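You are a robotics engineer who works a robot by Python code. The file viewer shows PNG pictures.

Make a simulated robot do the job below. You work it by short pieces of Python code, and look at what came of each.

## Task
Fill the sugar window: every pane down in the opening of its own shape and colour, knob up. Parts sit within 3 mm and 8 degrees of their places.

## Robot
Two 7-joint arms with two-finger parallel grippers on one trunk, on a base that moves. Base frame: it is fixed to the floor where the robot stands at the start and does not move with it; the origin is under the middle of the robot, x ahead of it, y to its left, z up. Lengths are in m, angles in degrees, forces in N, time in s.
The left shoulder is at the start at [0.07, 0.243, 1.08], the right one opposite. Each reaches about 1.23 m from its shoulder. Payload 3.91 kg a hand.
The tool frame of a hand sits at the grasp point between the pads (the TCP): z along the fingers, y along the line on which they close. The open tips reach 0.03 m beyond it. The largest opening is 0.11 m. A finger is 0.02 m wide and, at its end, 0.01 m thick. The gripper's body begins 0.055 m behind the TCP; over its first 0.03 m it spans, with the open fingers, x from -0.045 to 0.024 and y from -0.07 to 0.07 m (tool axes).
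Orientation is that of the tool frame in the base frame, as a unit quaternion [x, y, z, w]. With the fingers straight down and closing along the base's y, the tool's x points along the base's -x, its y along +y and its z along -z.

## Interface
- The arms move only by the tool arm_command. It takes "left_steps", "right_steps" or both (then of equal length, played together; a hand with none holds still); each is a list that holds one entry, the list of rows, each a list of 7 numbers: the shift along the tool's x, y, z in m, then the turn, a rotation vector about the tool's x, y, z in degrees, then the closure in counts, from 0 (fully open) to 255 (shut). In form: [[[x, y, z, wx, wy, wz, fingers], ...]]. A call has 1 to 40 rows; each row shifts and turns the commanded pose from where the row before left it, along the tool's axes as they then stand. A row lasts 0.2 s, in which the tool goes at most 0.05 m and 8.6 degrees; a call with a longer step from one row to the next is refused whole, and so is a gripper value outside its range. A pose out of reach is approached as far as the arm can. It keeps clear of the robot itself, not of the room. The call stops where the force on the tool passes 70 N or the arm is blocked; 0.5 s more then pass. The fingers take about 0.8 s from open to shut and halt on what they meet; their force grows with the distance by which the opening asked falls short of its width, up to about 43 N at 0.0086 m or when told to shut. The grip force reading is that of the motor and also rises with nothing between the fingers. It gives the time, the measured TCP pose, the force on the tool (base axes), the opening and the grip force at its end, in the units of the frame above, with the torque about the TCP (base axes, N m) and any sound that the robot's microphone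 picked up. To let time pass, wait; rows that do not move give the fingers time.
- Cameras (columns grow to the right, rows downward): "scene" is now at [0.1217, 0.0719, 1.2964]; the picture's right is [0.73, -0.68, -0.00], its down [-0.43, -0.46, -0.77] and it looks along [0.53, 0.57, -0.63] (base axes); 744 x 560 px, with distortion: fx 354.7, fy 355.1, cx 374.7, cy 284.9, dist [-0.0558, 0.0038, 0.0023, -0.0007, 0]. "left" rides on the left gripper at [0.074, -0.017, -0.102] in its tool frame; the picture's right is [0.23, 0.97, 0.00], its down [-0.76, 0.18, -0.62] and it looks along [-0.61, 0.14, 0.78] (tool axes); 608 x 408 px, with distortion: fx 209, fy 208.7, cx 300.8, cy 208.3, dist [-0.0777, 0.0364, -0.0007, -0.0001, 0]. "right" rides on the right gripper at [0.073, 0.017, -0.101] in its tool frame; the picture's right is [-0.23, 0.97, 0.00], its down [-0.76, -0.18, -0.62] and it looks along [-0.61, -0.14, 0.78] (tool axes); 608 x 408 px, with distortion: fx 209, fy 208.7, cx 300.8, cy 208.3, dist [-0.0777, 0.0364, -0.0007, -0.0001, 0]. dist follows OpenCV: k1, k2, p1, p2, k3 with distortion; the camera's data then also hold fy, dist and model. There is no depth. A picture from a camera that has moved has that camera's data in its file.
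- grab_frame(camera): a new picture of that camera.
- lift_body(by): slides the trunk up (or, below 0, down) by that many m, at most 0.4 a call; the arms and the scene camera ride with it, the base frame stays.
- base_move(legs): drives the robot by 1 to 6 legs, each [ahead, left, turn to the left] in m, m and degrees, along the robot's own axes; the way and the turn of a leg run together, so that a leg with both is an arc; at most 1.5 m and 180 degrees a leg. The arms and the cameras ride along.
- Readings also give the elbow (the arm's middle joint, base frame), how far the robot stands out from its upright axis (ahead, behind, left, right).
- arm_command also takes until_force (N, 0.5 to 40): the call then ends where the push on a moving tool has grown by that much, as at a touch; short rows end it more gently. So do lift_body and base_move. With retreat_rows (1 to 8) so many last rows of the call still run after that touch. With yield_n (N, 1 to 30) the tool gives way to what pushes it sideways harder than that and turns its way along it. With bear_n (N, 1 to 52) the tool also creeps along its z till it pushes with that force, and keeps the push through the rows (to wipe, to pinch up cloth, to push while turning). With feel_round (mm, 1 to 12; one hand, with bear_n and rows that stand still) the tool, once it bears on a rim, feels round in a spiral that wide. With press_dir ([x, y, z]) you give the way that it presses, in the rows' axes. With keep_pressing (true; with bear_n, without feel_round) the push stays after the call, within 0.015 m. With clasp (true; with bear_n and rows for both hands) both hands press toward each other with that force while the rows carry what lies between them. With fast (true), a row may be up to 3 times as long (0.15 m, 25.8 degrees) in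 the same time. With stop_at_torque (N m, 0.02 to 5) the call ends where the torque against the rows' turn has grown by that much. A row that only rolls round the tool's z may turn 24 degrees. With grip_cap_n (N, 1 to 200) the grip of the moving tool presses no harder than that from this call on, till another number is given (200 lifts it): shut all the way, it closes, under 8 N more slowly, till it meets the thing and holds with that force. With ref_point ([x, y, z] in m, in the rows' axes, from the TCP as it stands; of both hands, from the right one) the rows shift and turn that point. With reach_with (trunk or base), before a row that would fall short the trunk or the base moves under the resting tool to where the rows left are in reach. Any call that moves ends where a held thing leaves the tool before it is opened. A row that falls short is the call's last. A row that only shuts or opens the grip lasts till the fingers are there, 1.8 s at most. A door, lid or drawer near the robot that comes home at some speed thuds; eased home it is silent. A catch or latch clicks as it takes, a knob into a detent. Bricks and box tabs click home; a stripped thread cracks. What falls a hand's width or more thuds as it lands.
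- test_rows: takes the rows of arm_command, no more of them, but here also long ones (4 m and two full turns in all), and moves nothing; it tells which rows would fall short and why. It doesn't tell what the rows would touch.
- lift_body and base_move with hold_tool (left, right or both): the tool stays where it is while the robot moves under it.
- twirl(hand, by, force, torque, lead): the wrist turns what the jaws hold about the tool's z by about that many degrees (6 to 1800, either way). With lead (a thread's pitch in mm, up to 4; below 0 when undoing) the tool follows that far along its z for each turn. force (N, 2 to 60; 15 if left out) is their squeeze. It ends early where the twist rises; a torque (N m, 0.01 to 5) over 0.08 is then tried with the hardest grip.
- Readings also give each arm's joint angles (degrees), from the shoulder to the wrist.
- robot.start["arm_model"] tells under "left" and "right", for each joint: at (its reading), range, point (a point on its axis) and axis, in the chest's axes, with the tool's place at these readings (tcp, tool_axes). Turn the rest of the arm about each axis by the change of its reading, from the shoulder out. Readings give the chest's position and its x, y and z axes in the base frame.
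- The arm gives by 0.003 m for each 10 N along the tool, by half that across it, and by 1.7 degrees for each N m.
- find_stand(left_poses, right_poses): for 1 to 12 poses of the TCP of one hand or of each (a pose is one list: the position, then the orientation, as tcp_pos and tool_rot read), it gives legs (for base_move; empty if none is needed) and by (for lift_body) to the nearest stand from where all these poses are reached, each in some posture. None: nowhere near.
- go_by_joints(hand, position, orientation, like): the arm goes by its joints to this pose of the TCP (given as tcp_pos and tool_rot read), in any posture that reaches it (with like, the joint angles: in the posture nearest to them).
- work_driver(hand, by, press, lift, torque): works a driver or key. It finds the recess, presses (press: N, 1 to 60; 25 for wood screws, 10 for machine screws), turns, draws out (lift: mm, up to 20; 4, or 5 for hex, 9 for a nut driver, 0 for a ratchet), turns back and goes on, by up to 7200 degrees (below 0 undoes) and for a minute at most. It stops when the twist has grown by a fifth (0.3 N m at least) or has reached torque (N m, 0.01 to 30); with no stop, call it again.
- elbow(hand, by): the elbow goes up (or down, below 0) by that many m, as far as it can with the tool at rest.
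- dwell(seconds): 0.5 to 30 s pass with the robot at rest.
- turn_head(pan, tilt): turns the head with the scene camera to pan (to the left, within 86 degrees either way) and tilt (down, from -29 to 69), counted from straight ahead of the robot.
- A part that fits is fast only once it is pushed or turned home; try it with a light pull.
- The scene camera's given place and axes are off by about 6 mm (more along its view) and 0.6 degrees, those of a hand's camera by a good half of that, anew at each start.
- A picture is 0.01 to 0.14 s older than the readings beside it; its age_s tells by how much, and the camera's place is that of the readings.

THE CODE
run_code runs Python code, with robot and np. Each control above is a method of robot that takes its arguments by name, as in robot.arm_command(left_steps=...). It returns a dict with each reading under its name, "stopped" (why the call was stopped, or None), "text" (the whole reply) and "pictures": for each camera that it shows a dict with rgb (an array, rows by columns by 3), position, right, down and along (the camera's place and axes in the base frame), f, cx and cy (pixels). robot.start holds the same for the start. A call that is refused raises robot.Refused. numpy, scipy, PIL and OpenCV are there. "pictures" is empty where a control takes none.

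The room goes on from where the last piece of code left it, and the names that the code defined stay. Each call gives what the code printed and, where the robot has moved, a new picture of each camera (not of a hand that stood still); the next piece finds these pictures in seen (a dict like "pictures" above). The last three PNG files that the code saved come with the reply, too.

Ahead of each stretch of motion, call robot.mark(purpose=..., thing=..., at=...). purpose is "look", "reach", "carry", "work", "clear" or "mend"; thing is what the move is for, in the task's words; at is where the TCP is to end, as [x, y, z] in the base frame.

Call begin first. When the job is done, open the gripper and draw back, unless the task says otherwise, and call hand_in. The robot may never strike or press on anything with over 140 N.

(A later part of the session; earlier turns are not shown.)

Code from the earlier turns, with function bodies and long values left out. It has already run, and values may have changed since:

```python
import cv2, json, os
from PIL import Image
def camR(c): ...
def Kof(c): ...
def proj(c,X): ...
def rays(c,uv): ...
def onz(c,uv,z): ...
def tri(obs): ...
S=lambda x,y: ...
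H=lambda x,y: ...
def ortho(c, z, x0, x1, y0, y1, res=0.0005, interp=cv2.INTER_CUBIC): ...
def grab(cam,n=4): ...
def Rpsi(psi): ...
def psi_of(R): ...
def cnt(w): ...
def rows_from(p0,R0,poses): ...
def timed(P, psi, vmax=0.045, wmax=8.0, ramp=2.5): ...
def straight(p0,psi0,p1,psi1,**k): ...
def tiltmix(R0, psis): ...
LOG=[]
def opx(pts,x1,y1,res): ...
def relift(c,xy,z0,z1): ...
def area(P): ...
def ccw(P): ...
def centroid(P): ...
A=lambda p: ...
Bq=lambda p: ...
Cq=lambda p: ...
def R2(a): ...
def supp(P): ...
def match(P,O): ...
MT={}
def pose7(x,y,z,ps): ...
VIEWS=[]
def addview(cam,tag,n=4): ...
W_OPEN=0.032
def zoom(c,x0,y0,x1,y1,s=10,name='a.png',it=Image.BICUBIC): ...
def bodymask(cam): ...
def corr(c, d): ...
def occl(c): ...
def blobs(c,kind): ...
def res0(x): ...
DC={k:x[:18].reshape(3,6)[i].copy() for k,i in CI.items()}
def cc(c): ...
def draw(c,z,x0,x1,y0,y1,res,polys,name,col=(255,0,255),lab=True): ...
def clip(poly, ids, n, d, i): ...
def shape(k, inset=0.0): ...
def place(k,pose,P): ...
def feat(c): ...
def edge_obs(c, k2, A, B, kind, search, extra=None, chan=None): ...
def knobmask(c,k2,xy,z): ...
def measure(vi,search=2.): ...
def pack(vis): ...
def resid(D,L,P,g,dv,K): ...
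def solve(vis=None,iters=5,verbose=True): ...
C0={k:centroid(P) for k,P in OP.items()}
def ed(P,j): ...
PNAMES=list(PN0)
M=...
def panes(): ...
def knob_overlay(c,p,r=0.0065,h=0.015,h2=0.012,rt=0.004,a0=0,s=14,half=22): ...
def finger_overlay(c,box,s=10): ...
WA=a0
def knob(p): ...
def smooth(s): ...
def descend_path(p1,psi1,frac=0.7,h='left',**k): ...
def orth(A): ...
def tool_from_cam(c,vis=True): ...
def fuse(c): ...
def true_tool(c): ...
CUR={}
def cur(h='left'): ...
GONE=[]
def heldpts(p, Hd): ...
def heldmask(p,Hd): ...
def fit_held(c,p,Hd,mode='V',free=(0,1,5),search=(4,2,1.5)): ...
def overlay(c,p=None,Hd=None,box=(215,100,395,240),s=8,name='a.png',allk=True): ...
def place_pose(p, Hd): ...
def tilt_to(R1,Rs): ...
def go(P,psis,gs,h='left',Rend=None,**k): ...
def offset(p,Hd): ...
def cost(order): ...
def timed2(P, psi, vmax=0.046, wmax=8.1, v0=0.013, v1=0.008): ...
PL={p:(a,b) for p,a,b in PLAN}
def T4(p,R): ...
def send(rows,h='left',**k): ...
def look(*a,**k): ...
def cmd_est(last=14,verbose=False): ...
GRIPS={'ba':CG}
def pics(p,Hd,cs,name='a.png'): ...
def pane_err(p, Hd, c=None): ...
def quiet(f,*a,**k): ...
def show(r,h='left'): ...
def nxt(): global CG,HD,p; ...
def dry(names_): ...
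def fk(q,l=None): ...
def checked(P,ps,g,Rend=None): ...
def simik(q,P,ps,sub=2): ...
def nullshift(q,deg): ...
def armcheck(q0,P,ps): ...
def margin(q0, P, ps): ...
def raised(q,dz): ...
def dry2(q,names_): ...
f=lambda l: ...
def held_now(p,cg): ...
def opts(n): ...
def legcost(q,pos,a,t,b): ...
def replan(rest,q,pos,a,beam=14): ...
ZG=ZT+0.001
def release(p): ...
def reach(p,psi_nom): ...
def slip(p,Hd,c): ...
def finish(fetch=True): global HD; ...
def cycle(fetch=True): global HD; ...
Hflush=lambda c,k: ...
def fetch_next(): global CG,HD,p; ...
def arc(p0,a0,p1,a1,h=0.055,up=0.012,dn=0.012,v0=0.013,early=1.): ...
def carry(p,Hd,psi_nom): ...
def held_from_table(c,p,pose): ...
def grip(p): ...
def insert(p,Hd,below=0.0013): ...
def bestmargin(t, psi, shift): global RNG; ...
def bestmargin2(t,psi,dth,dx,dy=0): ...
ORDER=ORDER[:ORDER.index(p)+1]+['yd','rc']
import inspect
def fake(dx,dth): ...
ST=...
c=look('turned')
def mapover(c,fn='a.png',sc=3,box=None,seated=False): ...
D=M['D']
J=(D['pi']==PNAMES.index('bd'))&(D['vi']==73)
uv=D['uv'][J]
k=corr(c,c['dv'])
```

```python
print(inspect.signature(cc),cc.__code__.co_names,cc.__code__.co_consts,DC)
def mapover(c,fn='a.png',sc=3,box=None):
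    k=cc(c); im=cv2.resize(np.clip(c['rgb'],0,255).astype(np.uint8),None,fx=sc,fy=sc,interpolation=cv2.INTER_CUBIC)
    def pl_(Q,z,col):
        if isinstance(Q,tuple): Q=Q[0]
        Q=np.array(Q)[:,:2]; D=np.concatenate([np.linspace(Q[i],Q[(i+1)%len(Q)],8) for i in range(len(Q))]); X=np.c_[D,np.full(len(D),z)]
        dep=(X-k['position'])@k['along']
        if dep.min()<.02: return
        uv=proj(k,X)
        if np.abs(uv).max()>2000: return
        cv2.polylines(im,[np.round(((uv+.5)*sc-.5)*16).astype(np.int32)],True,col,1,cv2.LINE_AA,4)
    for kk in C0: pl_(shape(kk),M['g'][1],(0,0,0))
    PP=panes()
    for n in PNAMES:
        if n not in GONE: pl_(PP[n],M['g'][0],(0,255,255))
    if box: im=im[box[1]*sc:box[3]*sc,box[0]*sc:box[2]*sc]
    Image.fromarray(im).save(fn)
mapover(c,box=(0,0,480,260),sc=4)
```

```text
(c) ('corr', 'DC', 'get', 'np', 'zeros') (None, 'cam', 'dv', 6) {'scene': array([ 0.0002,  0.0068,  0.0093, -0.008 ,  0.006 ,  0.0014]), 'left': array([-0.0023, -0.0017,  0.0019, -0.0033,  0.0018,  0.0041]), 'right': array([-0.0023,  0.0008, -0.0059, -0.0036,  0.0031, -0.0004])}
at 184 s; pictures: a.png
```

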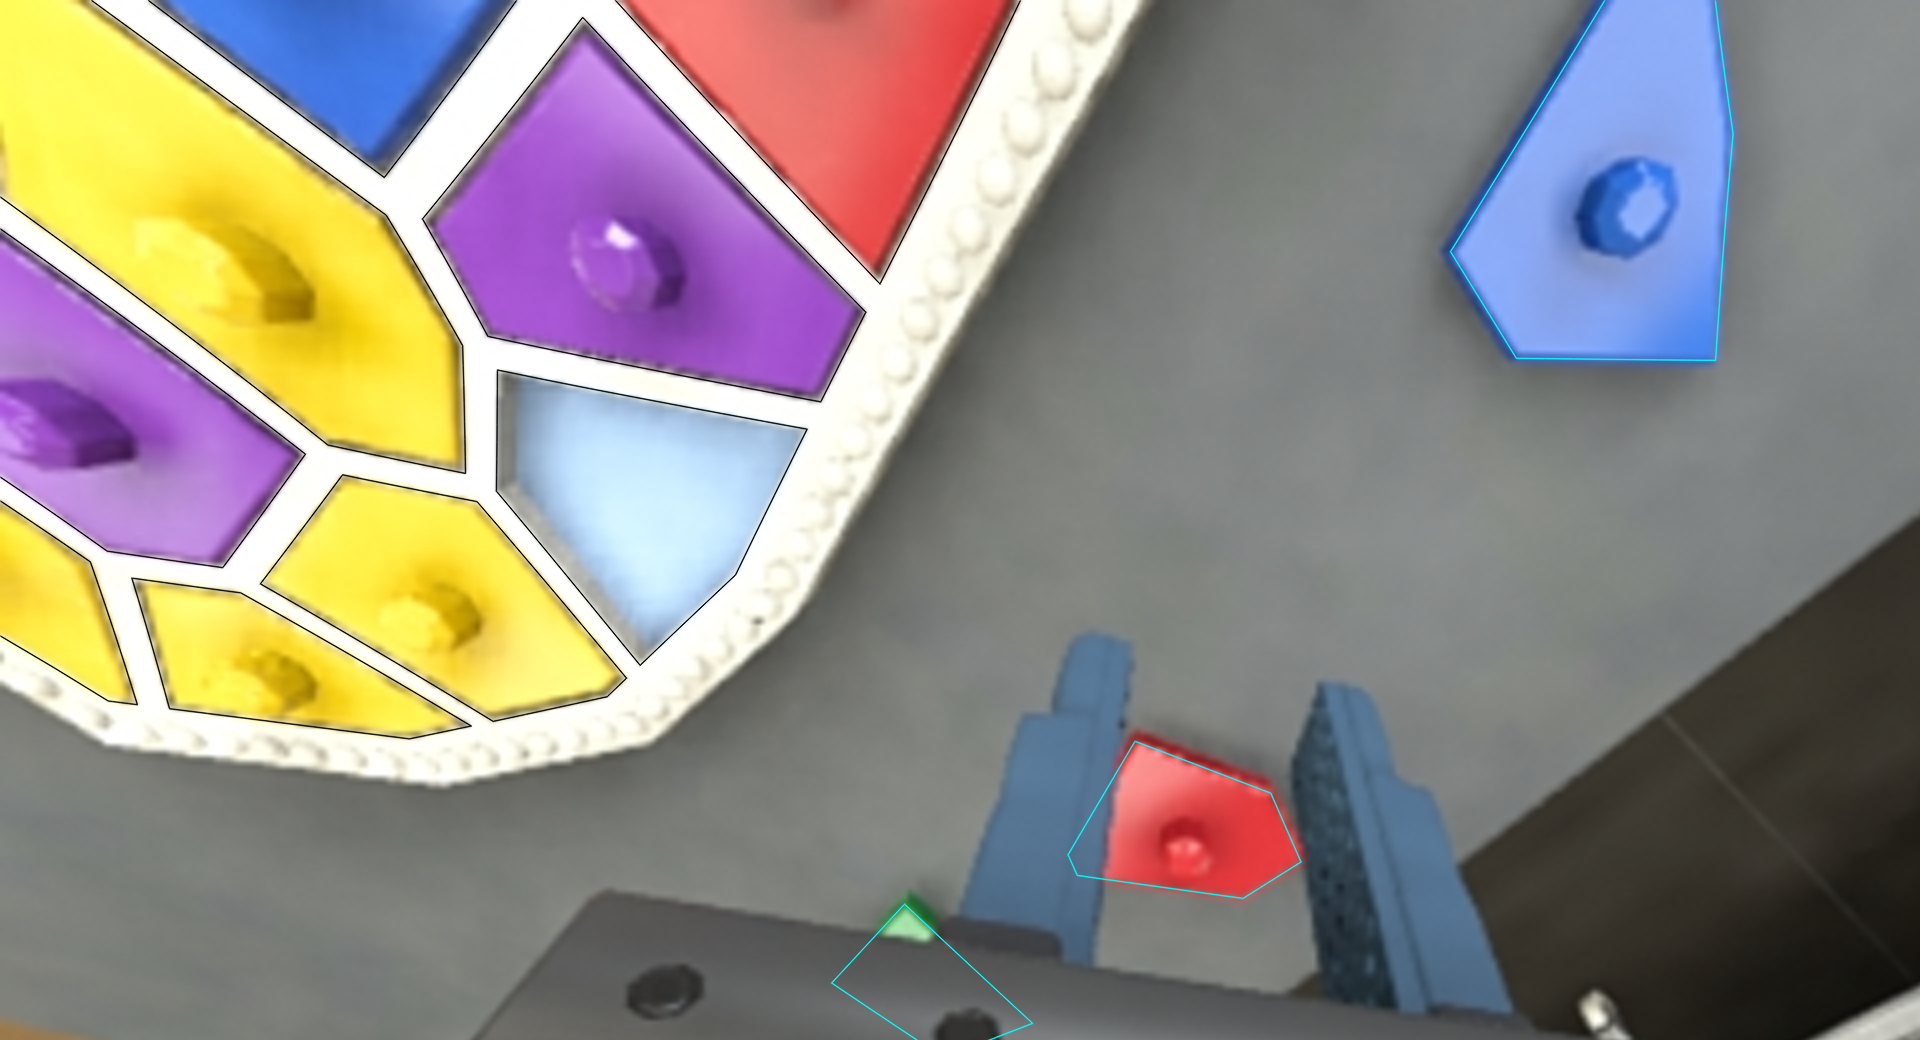

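```python
ORDER+=['bd','gb','gc','gd','rd']
PL.update(bd=(-90,-162),gb=(-117,63),gc=(43,-72),gd=(-48,-27),rd=(81,-27))
p='bd'; CUR['left']=true_tool(VIEWS[-1]); p0,R0=cur(); a0=psi_of(R0); i=PNAMES.index(p); a1=WA+M['P'][i,2]; a1+=45*round((PL[p][0]-a1)/45)
t=np.r_[knob(p),M['g'][0]+ZG]; B=t+[0,0,.016]; s=np.linspace(0,1,500)[:,None]
C=(1-s)**2*p0+2*s*(1-s)*np.r_[t[:2],p0[2]]+s**2*B
P,ps=timed2(np.r_[C,np.linspace(B,t,30)[1:]],a0+np.r_[smooth(s[:,0]),np.ones(29)]*(a1-a0),v0=.016)
checked(P,ps,cnt(W_OPEN)); print(len(P),P[-1],a1)
robot.mark(purpose='reach',thing='blue pane',at=t.round(4).tolist())
r=go(P,ps,cnt(W_OPEN)); assert r['stopped'] is None
c=look('at_'+p); t,R=cur(); print(' knob in tool',(R.T@(np.r_[knob(p),M['g'][0]]-t)*1e3).round(1),'flats off %.1f'%((WA+M['P'][i,2]-psi_of(R)+22.5)%45-22.5))
CG=GRIPS[p]=grip(p); HD=held_now(p,CG); pics(p,HD,[VIEWS[-2],CG],'b.png')
```

```text
arm: table clearance 0.21, joint margin 8, elbow [0.44 0.45 1.27]
8 [0.8927 0.2962 0.9384] -90.09587319544116
t 186.8 stop - F [0.4, -0.2, -0.9] open 0.032 q [-56.6, 134.1, 33.9, 68.8, 123.5, -71.9, -66.1]
 view 74 at_bd n 22 mad 0.22 dv [ 0.3  0.  -0.5  0.3 -0.5  1.7]
 true [0.8936 0.2956 0.9383] psi -90.35 zax [-0.0024 -0.0013]
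 knob in tool [ 0.8 -0.9 33.7] flats off 0.1
t 188.1 stop - F [0.3, 0.8, 1.2] open 0.0129 q [-56.5, 134.1, 33.8, 69.0, 123.3, -71.7, -66.0]
 grip force 25.4
 view 75 grip_bd n 11 mad 0.36 dv [-0.3 -0.6  0.3  0.6  0.4  0.6]
 true [0.893 0.296 0.938] psi -90.26 zax [0.0012 0.0018]
 tips over pane 0.7 mm
 held bd shift mm [-0.47 -0.02  0.  ] turn [0.   0.   0.05] sd [0.12 0.06 2.98] edges [1, 2, 3, 4] off 0.47 rms 0.11 knob [-0.2 -0.1 33.6]
 flats off 0.05
at 188 s; pictures: scene, left, b.png
```

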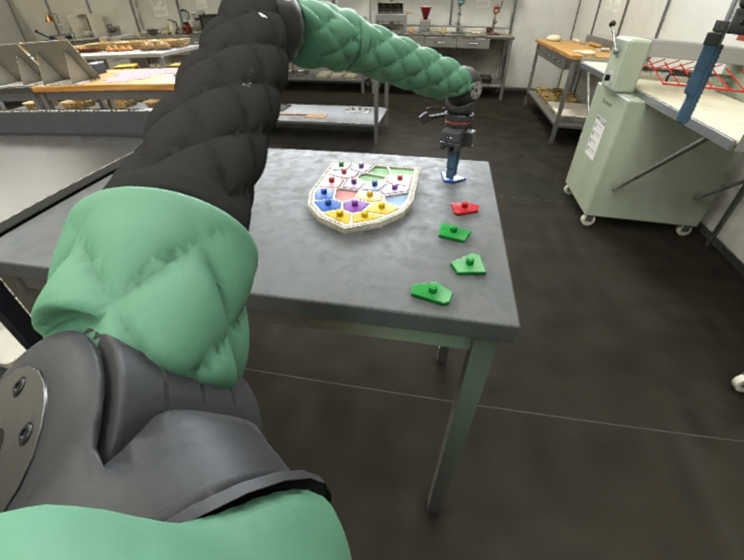

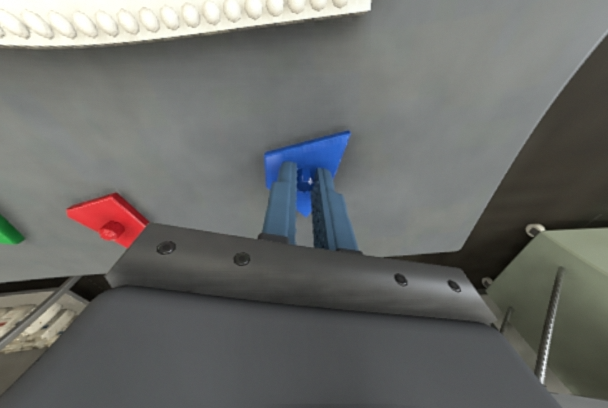

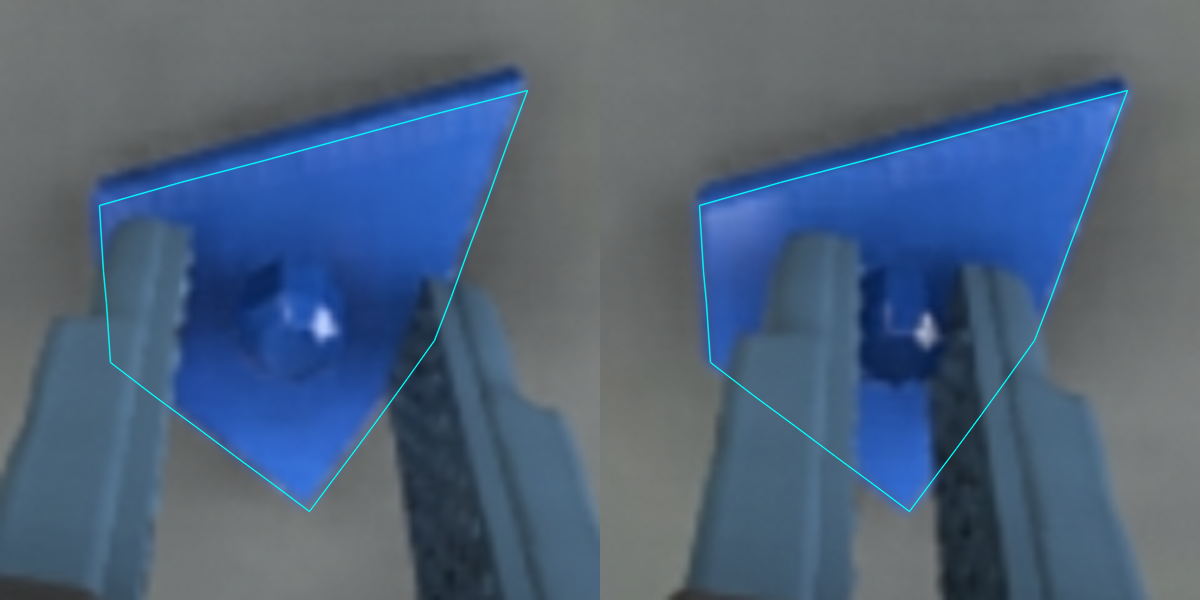

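```python
cycle(fetch=False)
GONE_=list(GONE)
pos,R=cur(); aa=psi_of(R); qq=np.array(ST['left_joint angles']); out=[]
for n in ORDER[-4:]:
    for t,bb_ in((np.r_[knob(n),.9395],PL[n][0]),(np.r_[C0[MT[n][0]],.947],PL[n][1])):
        P,ps=arc(pos,aa,t,bb_); w,mg,(qn,pt)=armcheck(qq,P,ps); out.append('%s %d w%.2f m%.0f'%(n,len(P),w,mg)); qq,pos,aa=qn,t,bb_
print(' | '.join(out))
```

```text
arm: table clearance 0.21, joint margin 8, elbow [0.28 0.64 1.23]
carry bd 13 rows to [0.6895 0.3596 0.9593] psi -90.2 -> -161.7
t 191.1 stop - F [-0.3, 0.3, -0.6] open 0.0129 q [-35.2, 109.7, 30.7, 102.4, 104.3, -80.3, -121.4]
 view 76 over_bd n 145 mad 0.17 dv [ 0.6 -0.7  0.   0.3 -1.3  0.4]
 true [0.6888 0.3595 0.9579] psi -161.48 zax [-0.0009 -0.0023]
 slip check mm [ 0.26 -0.04] deg -0.33
 pane lacks mm [  0.83   0.18 -12.12] deg -0.26
t 192.7 stop - F [-0.4, -0.6, 2.9] open 0.0129 q [-36.1, 109.8, 30.4, 102.4, 103.9, -79.2, -121.4]
 view 77 in_bd n 130 mad 0.19 dv [-0.1 -0.1  0.8  0.3  0.8  1. ]
 true [0.6899 0.3599 0.9463] psi -161.41 zax [-0.0018 -0.002 ]
 SEAT bd off mm [-0.3  -0.23] deg -0.34 over frame 0.52 mm
 slip check mm [-1.3   0.08] deg -0.04
gb 11 w0.21 m6 | gb 25 w0.22 m6 | gc 13 w0.21 m15 | gc 18 w0.22 m16 | gd 11 w0.21 m19 | gd 11 w0.22 m14 | rd 16 w0.21 m8 | rd 16 w0.22 m8
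at 193 s; pictures: scene, left, a.png
```

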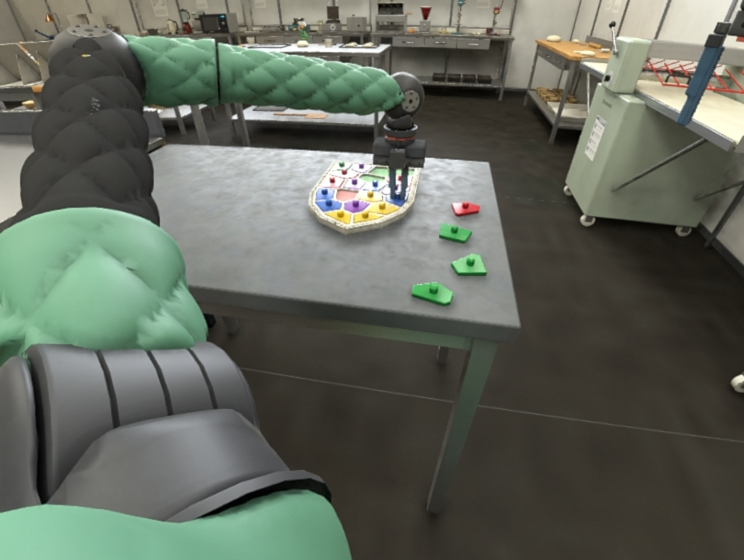

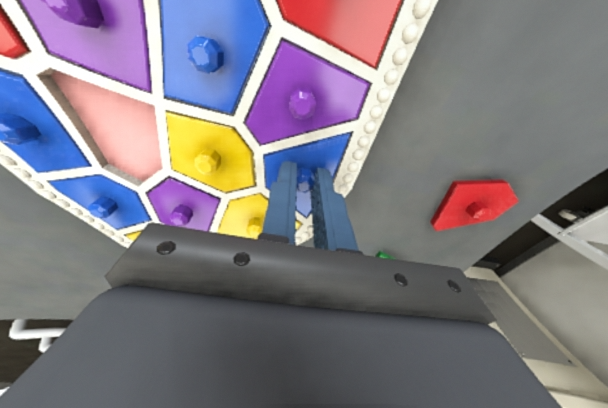

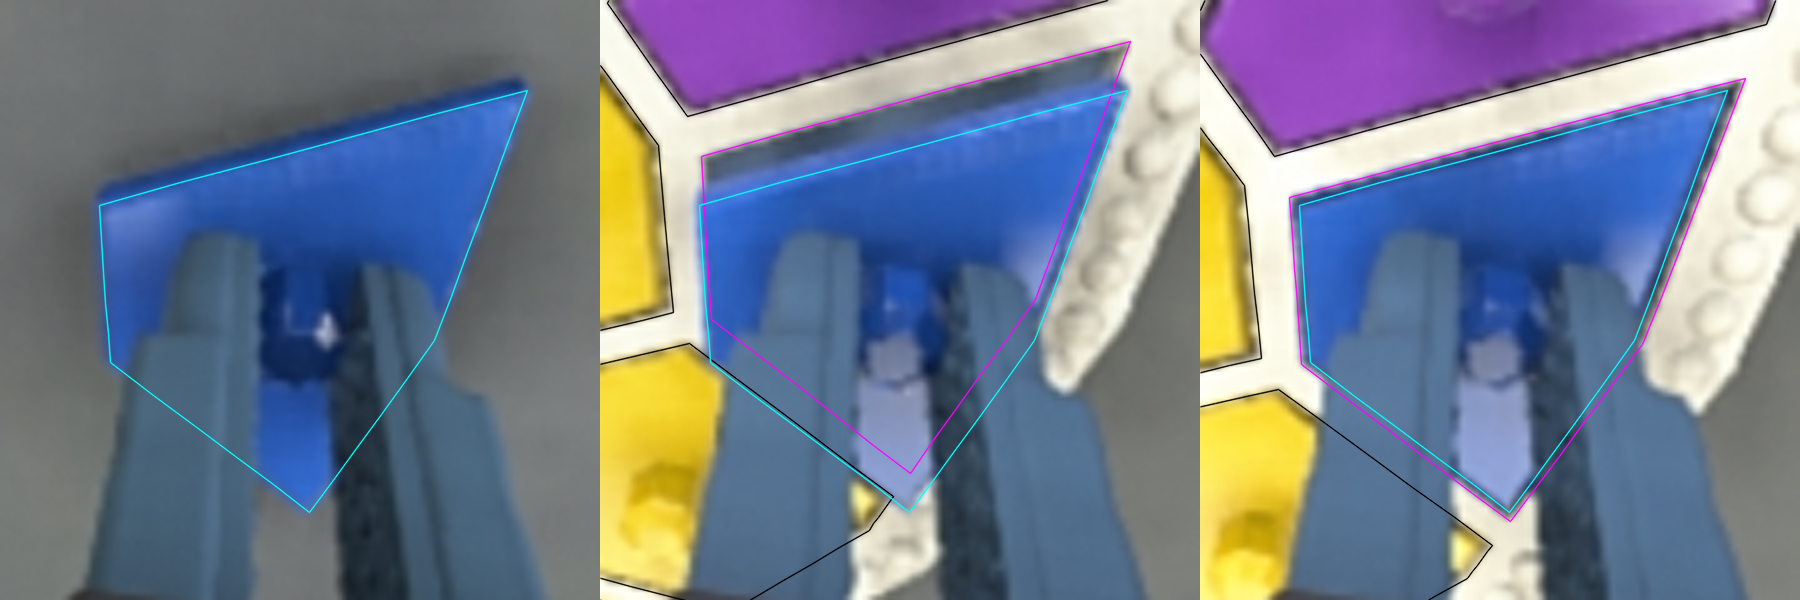

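```python
nxt()
```

```text
t 193.5 stop - F [0.1, -0.1, 2.5] open 0.0199 q [-36.2, 109.9, 30.4, 102.4, 103.9, -79.2, -121.3]
 arm: table clearance 0.21, joint margin 6, elbow [0.29 0.62 1.28]
reach gb 11 rows to [0.4237 0.1662 0.9383] psi -117.2
t 196.2 stop - F [0.1, 0.2, 0.3] open 0.0317 q [-30.0, 115.8, 29.9, 139.2, 102.3, -71.7, -38.8]
 view 78 at_gb n 21 mad 0.22 dv [-0.2 -0.6  0.8 -0.3 -0.6  0.2]
 true [0.4245 0.1655 0.9381] psi -117.11 zax [0.0013 0.0031]
 knob in tool [ 0.  -1.1 33.5] flats off -0.1
t 197.2 stop - F [0.9, 0.7, 2.2] open 0.0129 q [-30.0, 115.9, 29.9, 139.1, 102.4, -71.7, -38.9]
 grip force 26.1
 view 79 grip_gb n 14 mad 0.21 dv [-0.4 -0.5 -0.3  0.2  0.1  0. ]
 true [0.4244 0.165  0.9391] psi -117.08 zax [0.     0.0015]
 tips over pane 1.8 mm
 held gb shift mm [-0.05  0.02  0.  ] turn [0.   0.   0.05] sd [0.21 0.07 3.33] edges [2, 3, 4, 5] off 0.12 rms 0.13 knob [ 0.5 -0.1 33.4]
 flats off 0.05
at 197 s; pictures: scene, left, b.png
```

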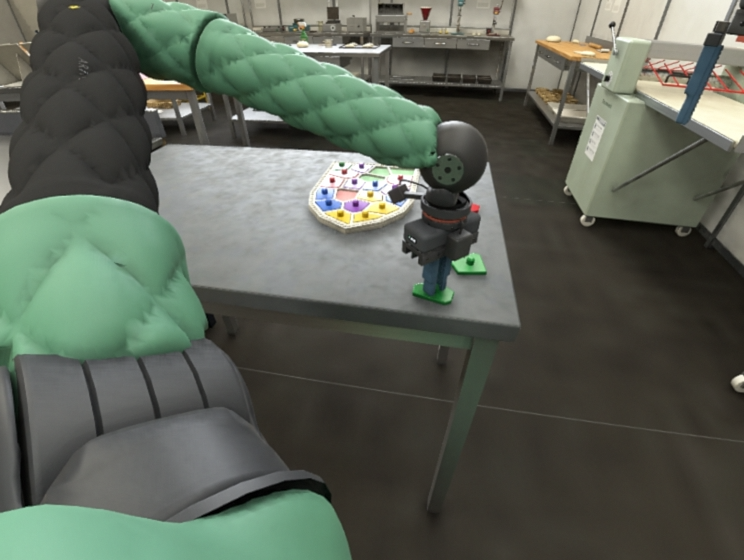

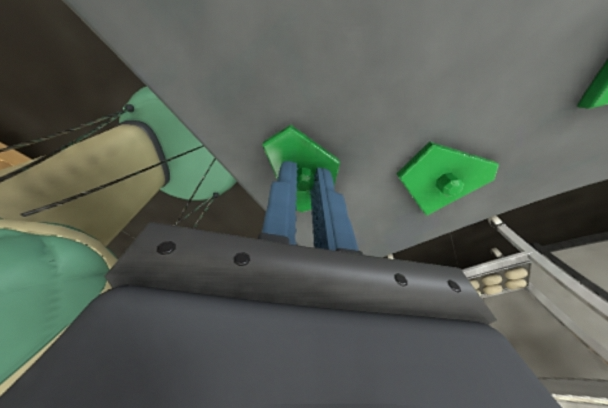

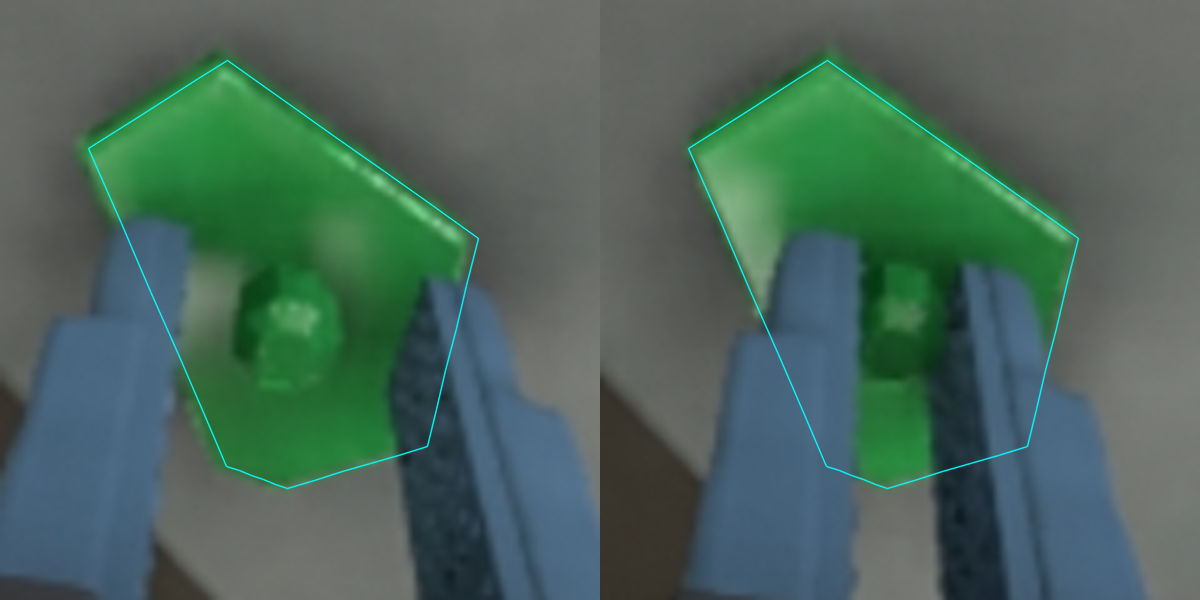

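```python
cycle()
```

```text
arm: table clearance 0.21, joint margin 6, elbow [0.3  0.6  1.29]
carry gb 29 rows to [0.7688 0.4755 0.959 ] psi -117.1 -> 63.3
t 203.4 stop - F [0.8, 0.2, 0.2] open 0.0129 q [-31.6, 118.4, 14.1, 85.1, 116.5, -72.5, 83.7]
 view 80 over_gb n 154 mad 0.14 dv [ 0.6 -0.9  0.8 -0.2 -0.8 -0. ]
 true [0.7688 0.476  0.9593] psi 63.20 zax [0.0039 0.0015]
 slip check mm [-1.32  0.42] deg 1.01
 pane lacks mm [ -0.04  -0.59 -13.77] deg 0.05
t 205.2 stop stopped in row 6 (left hand): the force on the tool changed  F [-0.5, 0.4, 1.7] open 0.0129 q [-32.6, 118.2, 14.1, 85.3, 116.2, -71.5, 83.8]
 view 81 in_gb n 149 mad 0.13 dv [ 0.4 -1.1 -0.1 -1.   0.4 -0.6]
 true [0.7683 0.475  0.9472] psi 63.15 zax [0.0031 0.    ]
 SEAT gb off mm [0.48 0.58] deg 0.10 over frame 1.60 mm
 slip check mm [-1.42  0.15] deg 1.18
NOT SEATED / CHECK
at 205 s; pictures: scene, left, a.png
```

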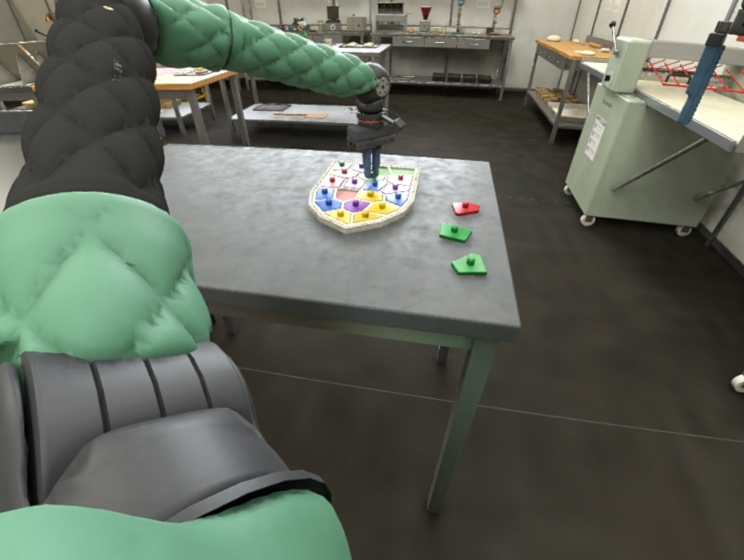

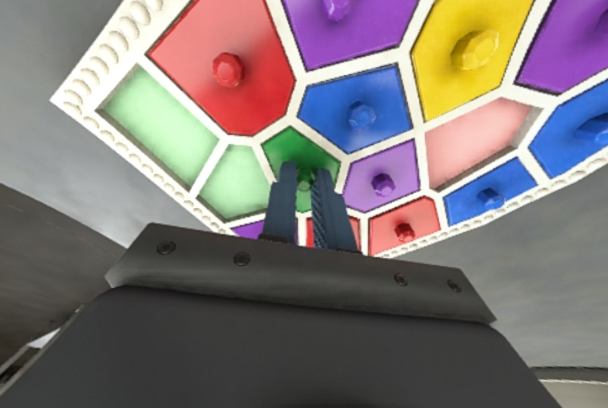

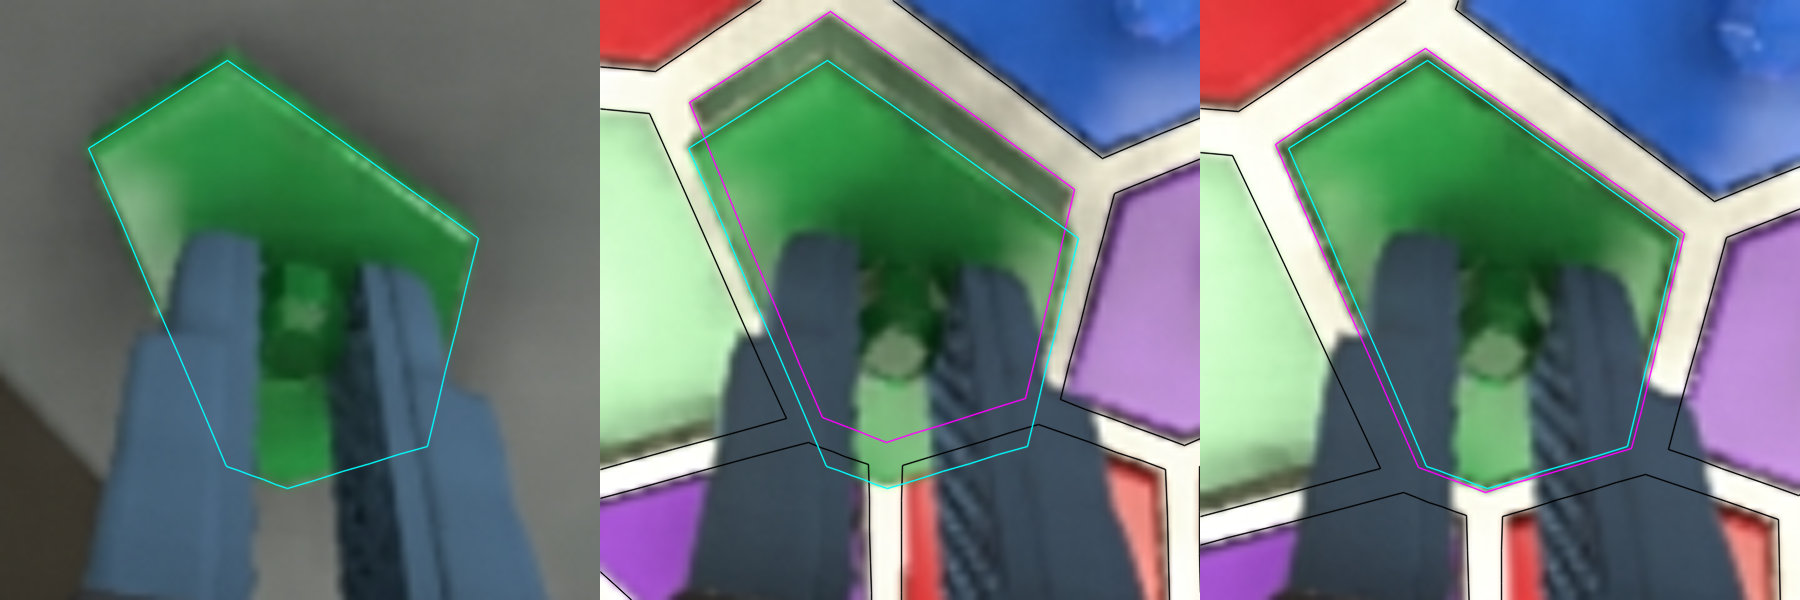

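```python
nxt()
```

```text
t 206.6 stop - F [0.0, -0.2, -0.3] open 0.0201 q [-32.6, 118.2, 14.2, 85.3, 116.3, -71.6, 83.8]
 arm: table clearance 0.21, joint margin 15, elbow [0.32 0.52 1.38]
reach gc 13 rows to [0.5282 0.1351 0.9383] psi 43.4
t 209.7 stop - F [0.1, 0.7, 0.1] open 0.0317 q [-30.8, 131.8, 22.4, 126.0, 112.2, -58.4, 110.5]
 view 82 at_gc n 6 mad 0.20 dv [ 0.7  0.2  0.2 -0.1  0.4 -0.1]
 true [0.5275 0.1373 0.9384] psi 43.32 zax [-0.0006  0.0014]
 knob in tool [ 1.  -2.2 33.9] flats off -0.0
t 210.9 stop - F [0.3, -0.6, 0.0] open 0.0128 q [-31.0, 131.9, 22.6, 125.7, 112.5, -58.5, 110.3]
 grip force 25.9
 true [0.529  0.1358 0.9392] psi 43.30 zax [-0.0029 -0.0004]
 tips over pane 2.0 mm
 held gc shift mm [ 0.27 -0.01  0.  ] turn [0.   0.   0.06] sd [0.17 0.06 3.4 ] edges [0, 1, 2, 3] off -0.43 rms 0.57 knob [ 1.2 -0.1 34.2]
 flats off 0.06
at 211 s; pictures: scene, left, b.png
```

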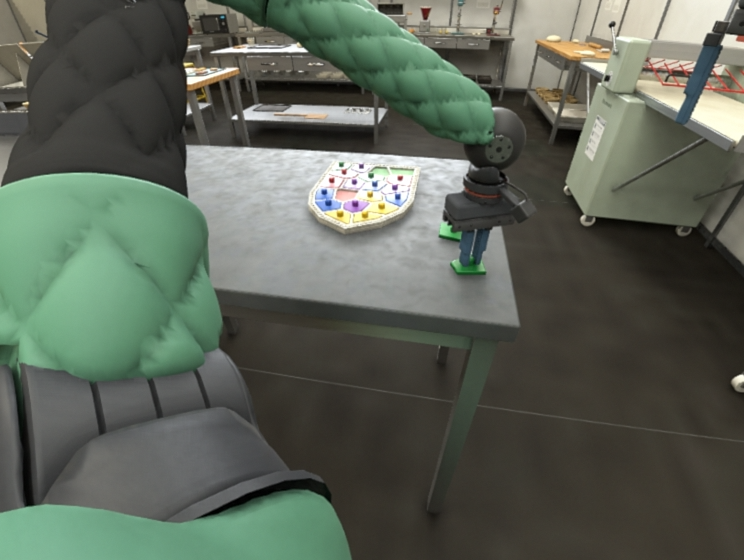

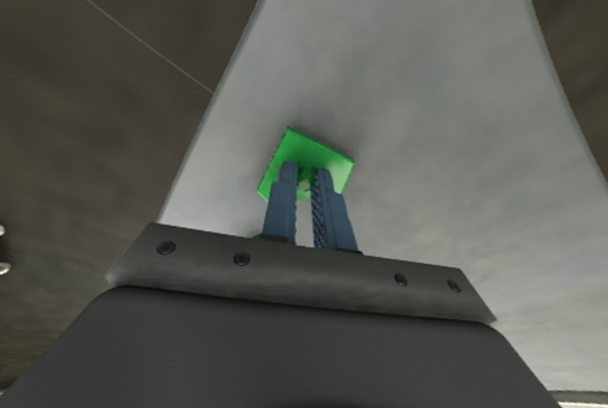

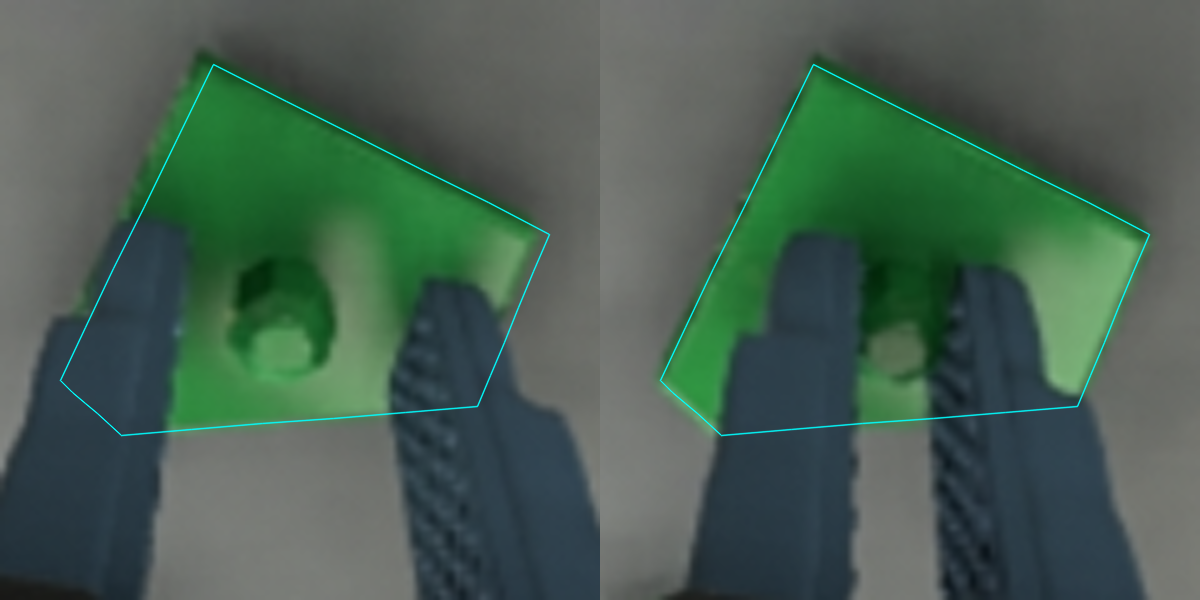

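```python
cycle()
```

```text
arm: table clearance 0.21, joint margin 15, elbow [0.34 0.59 1.24]
carry gc 20 rows to [0.8224 0.4751 0.9599] psi 43.3 -> -71.7
t 215.3 stop - F [-0.6, 0.9, -0.9] open 0.0128 q [-45.6, 116.8, 32.0, 75.8, 112.1, -78.4, -52.7]
 view 84 over_gc n 160 mad 0.19 dv [-0.2  0.2  0.4  1.3  0.5  0.8]
 true [0.8219 0.4778 0.9601] psi -71.44 zax [0.0025 0.0002]
 slip check mm [-0.52 -0.15] deg -0.18
 pane lacks mm [  0.48  -2.57 -13.7 ] deg -0.28
t 217.5 stop stopped in row 7 (left hand): the force on the tool changed  F [-1.4, 2.0, 2.6] open 0.0128 q [-46.8, 117.0, 31.9, 76.0, 112.0, -77.3, -52.8]
 view 85 in_gc n 142 mad 0.15 dv [-0.1 -0.  -0.1  1.  -0.   0.7]
 true [0.8222 0.4746 0.9463] psi -71.79 zax [0.0006 0.003 ]
 SEAT gc off mm [0.24 0.52] deg 0.07 over frame -0.04 mm
 slip check mm [-0.65  0.04] deg -0.53
t 218.3 stop - F [-0.2, 0.3, 0.3] open 0.0199 q [-46.9, 117.1, 31.9, 76.0, 112.1, -77.3, -52.8]
 arm: table clearance 0.21, joint margin 18, elbow [0.33 0.57 1.3 ]
reach gd 11 rows to [0.6231 0.1981 0.9383] psi -47.8
t 221.0 stop - F [0.9, 0.9, 2.7] open 0.0322 q [-37.8, 122.8, 29.4, 114.1, 108.7, -68.6, 9.5]
 view 86 at_gd n 45 mad 0.27 dv [ 0.4 -0.4  0.7 -1.7  0.7  1. ]
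 true [0.6239 0.1994 0.9372] psi -47.55 zax [-0.0017  0.0025]
 knob in tool [-0.5 -1.4 32.6] flats off -0.2
t 222.1 stop - F [1.0, 1.1, 2.2] open 0.0129 q [-37.8, 122.8, 29.4, 114.1, 108.7, -68.6, 9.6]
 grip force 25.2
 view 87 grip_gd n 39 mad 0.13 dv [-0.2 -0.2  0.1 -0.6  0.6  0.8]
 true [0.6235 0.1988 0.9379] psi -47.51 zax [-0.0016  0.0027]
 tips over pane 0.6 mm
 held gd shift mm [-0.19 -0.04  0.  ] turn [0.   0.   0.13] sd [0.12 0.08 3.78] edges [0, 2, 3] off 0.08 rms 0.20 knob [-0.5 -0.1 33.4]
 flats off 0.13
at 222 s; pictures: scene, left, a.png, b.png
```

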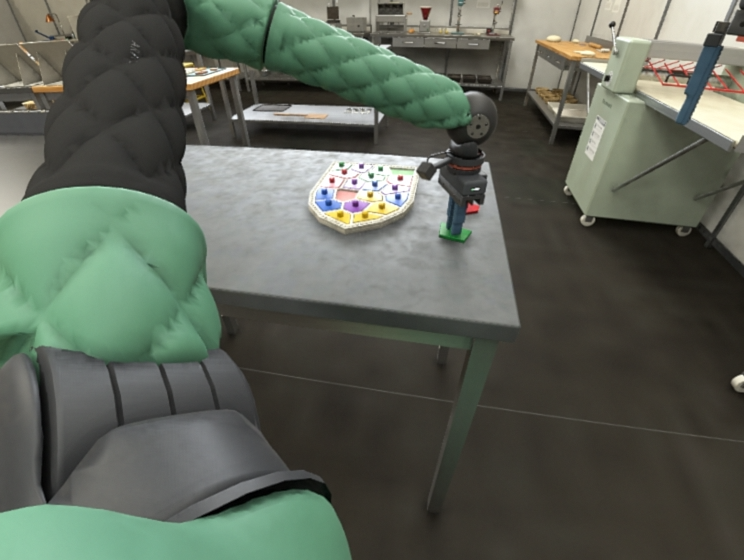

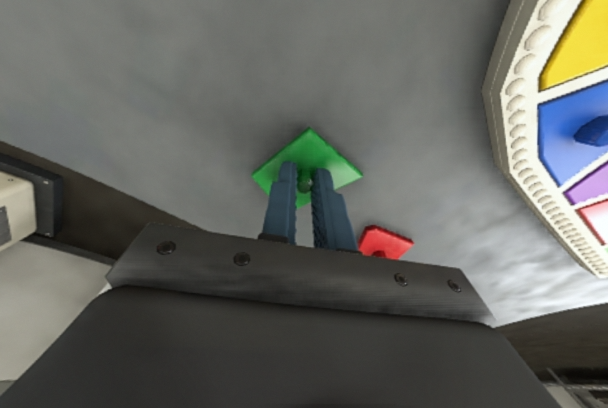

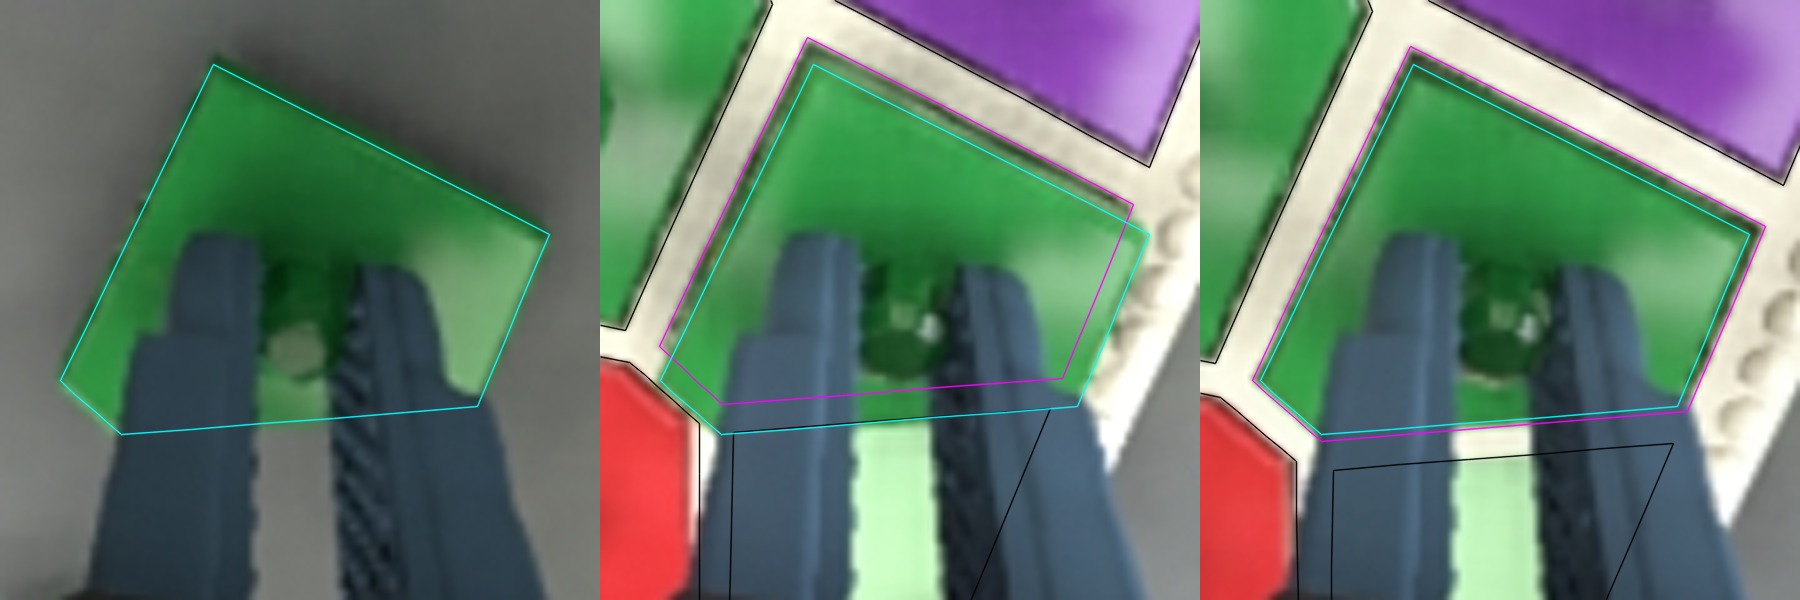

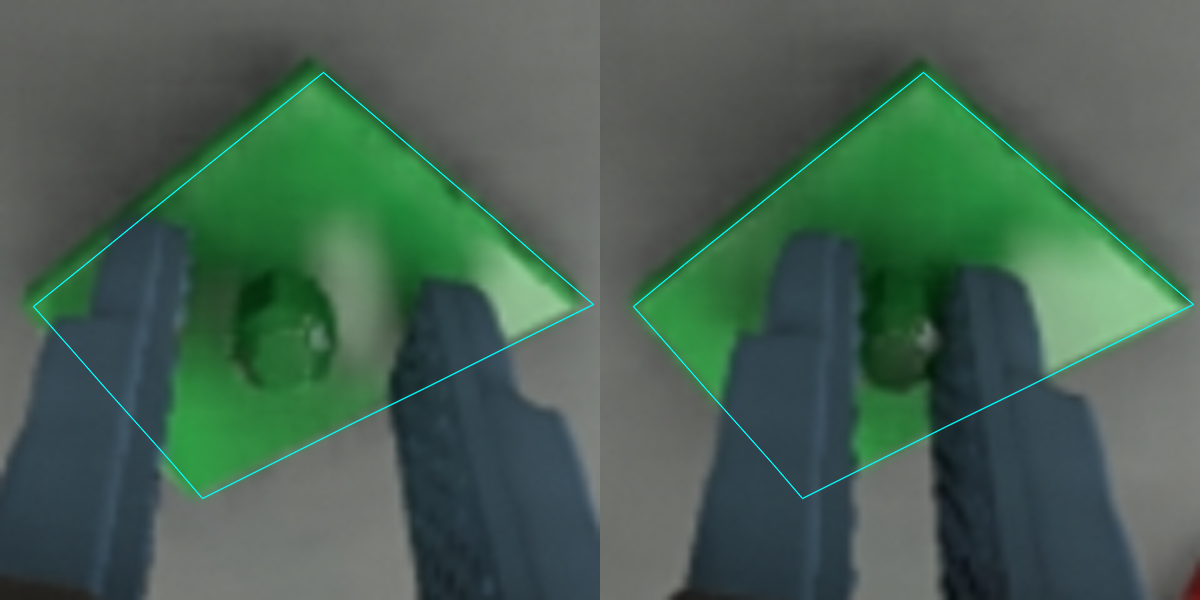

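```python
cycle()
```

```text
arm: table clearance 0.21, joint margin 16, elbow [0.38 0.54 1.26]
carry gd 12 rows to [0.8497 0.4233 0.9591] psi -47.7 -> -26.7
t 224.9 stop - F [0.1, 0.0, -0.3] open 0.0129 q [-48.4, 123.6, 30.2, 73.1, 118.0, -75.3, -7.3]
 view 88 over_gd n 82 mad 0.17 dv [-0.4 -0.6 -1.   0.1 -0.6  1.4]
 true [0.8496 0.4246 0.9591] psi -26.81 zax [-0.0022 -0.0017]
 slip check mm [-0.44  0.02] deg -0.25
 pane lacks mm [  0.15  -1.14 -13.54] deg 0.14
t 226.5 stop stopped in row 5 (left hand): the force on the tool changed  F [-0.8, 1.3, -0.4] open 0.0129 q [-49.1, 123.7, 30.2, 73.2, 118.0, -74.7, -7.1]
 view 89 in_gd n 77 mad 0.15 dv [ 0.2 -0.5 -0.  -0.  -0.9  0.1]
 true [0.85   0.4227 0.951 ] psi -26.74 zax [-0.0035  0.0005]
 SEAT gd off mm [-0.24  0.72] deg 0.08 over frame 5.39 mm
 slip check mm [-0.44  0.09] deg -0.13
NOT SEATED / CHECK
at 226 s; pictures: scene, left, a.png
```

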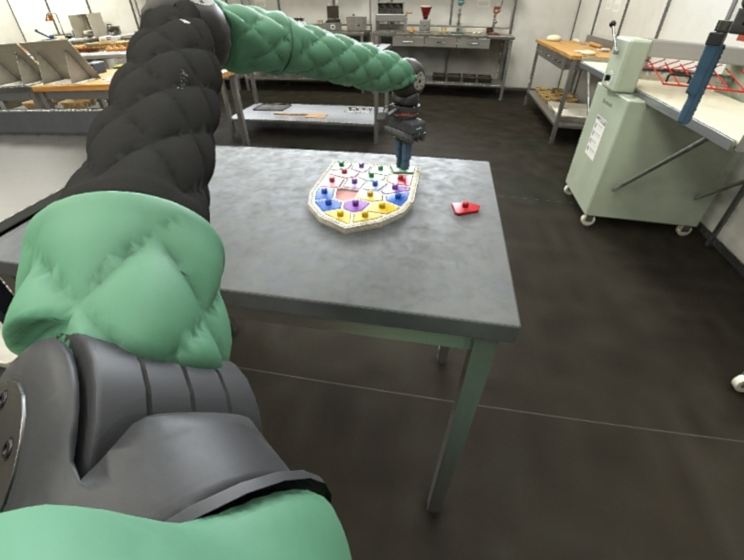

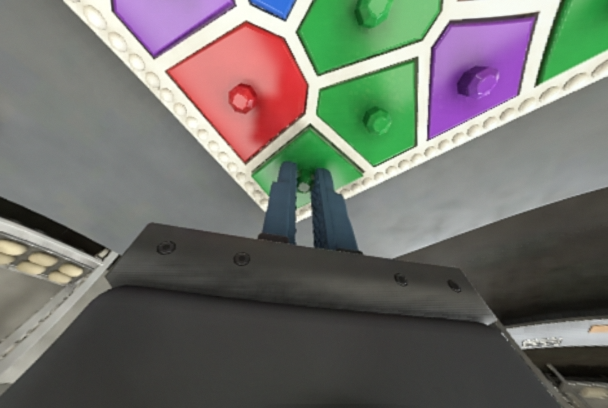

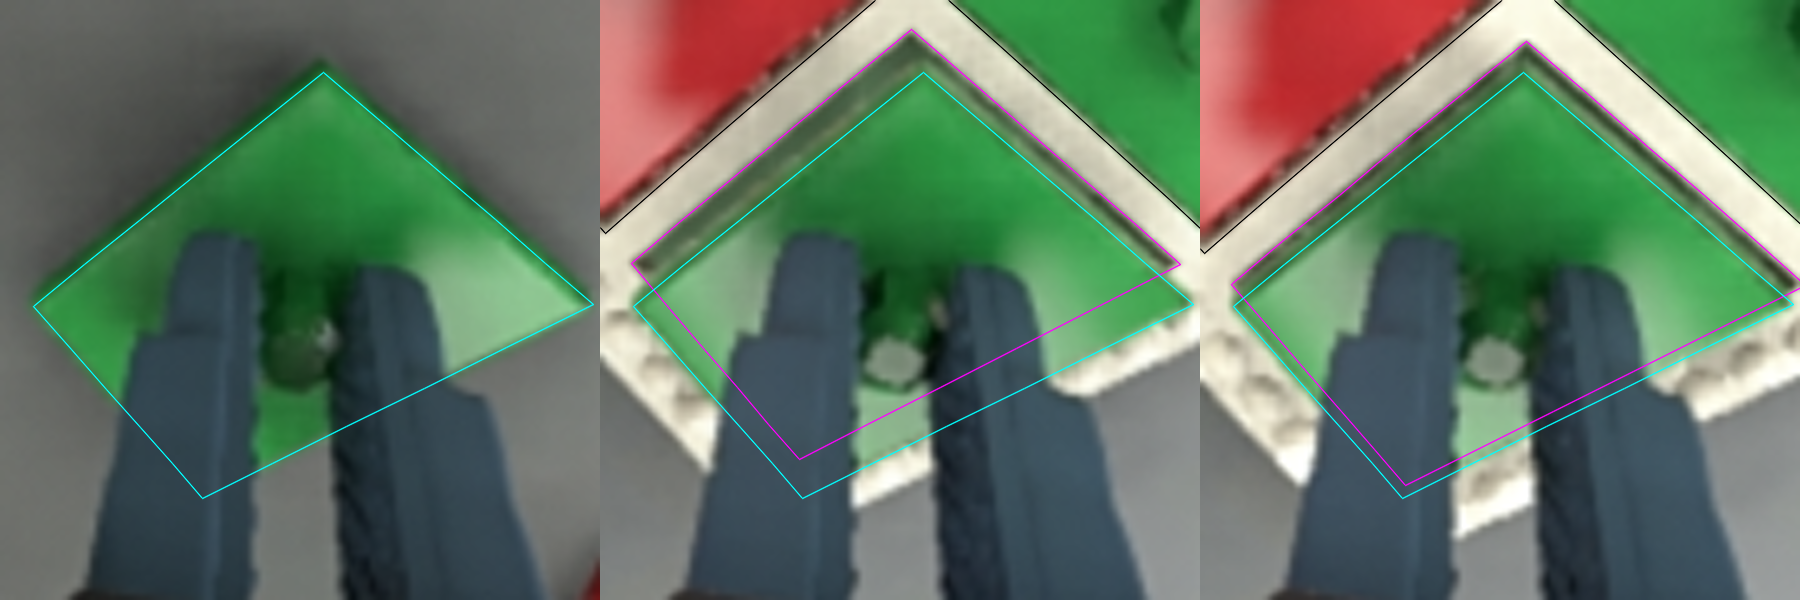

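```python
print(LOG[-1]['text'][:700]); print(cur()[0], cmd_est()[0]); print(pane_err(p,HD))
overlay(VIEWS[-1],p,HD,box=(235,110,385,230),s=10,name='a.png')
```

```text
clock: 226.5
left_tcp_pos: [0.8502, 0.4224, 0.9514]
left_tool_rot: [0.231, 0.973, 0.0, -0.002]
left_force: [-0.8, 1.3, -0.4]
left_wrist_torque: [0.04, -0.02, 0.04]
left_opening: 0.0129
left_grip_force: 25.6
left_joint angles: [-49.1, 123.7, 30.2, 73.2, 118.0, -74.7, -7.1]
left_elbow: [0.3686, 0.5547, 1.2655]
right_tcp_pos: [0.4725, -0.127, 1.2248]
right_tool_rot: [0.157, 0.988, -0.001, -0.001]
right_force: [0.6, 1.5, 0.8]
right_wrist_torque: [0.0, 0.01, 0.02]
right_opening: 0.1099
right_grip_force: 0.0
right_joint angles: [101.2, 18.7, -65.0, 101.2, -73.1, 115.1, -91.4]
right_elbow: [0.2802, -0.5371, 1.1971]
left joints allow a turn about the tool's z of: [160.0, -200.0]
trunk travel left (d
[0.85   0.4227 0.951 ] [0.8497 0.423  0.9506]
(array([-0.0002,  0.0007, -0.0054]), np.float64(0.07826764642573056))
at 226 s; pictures: a.png
```

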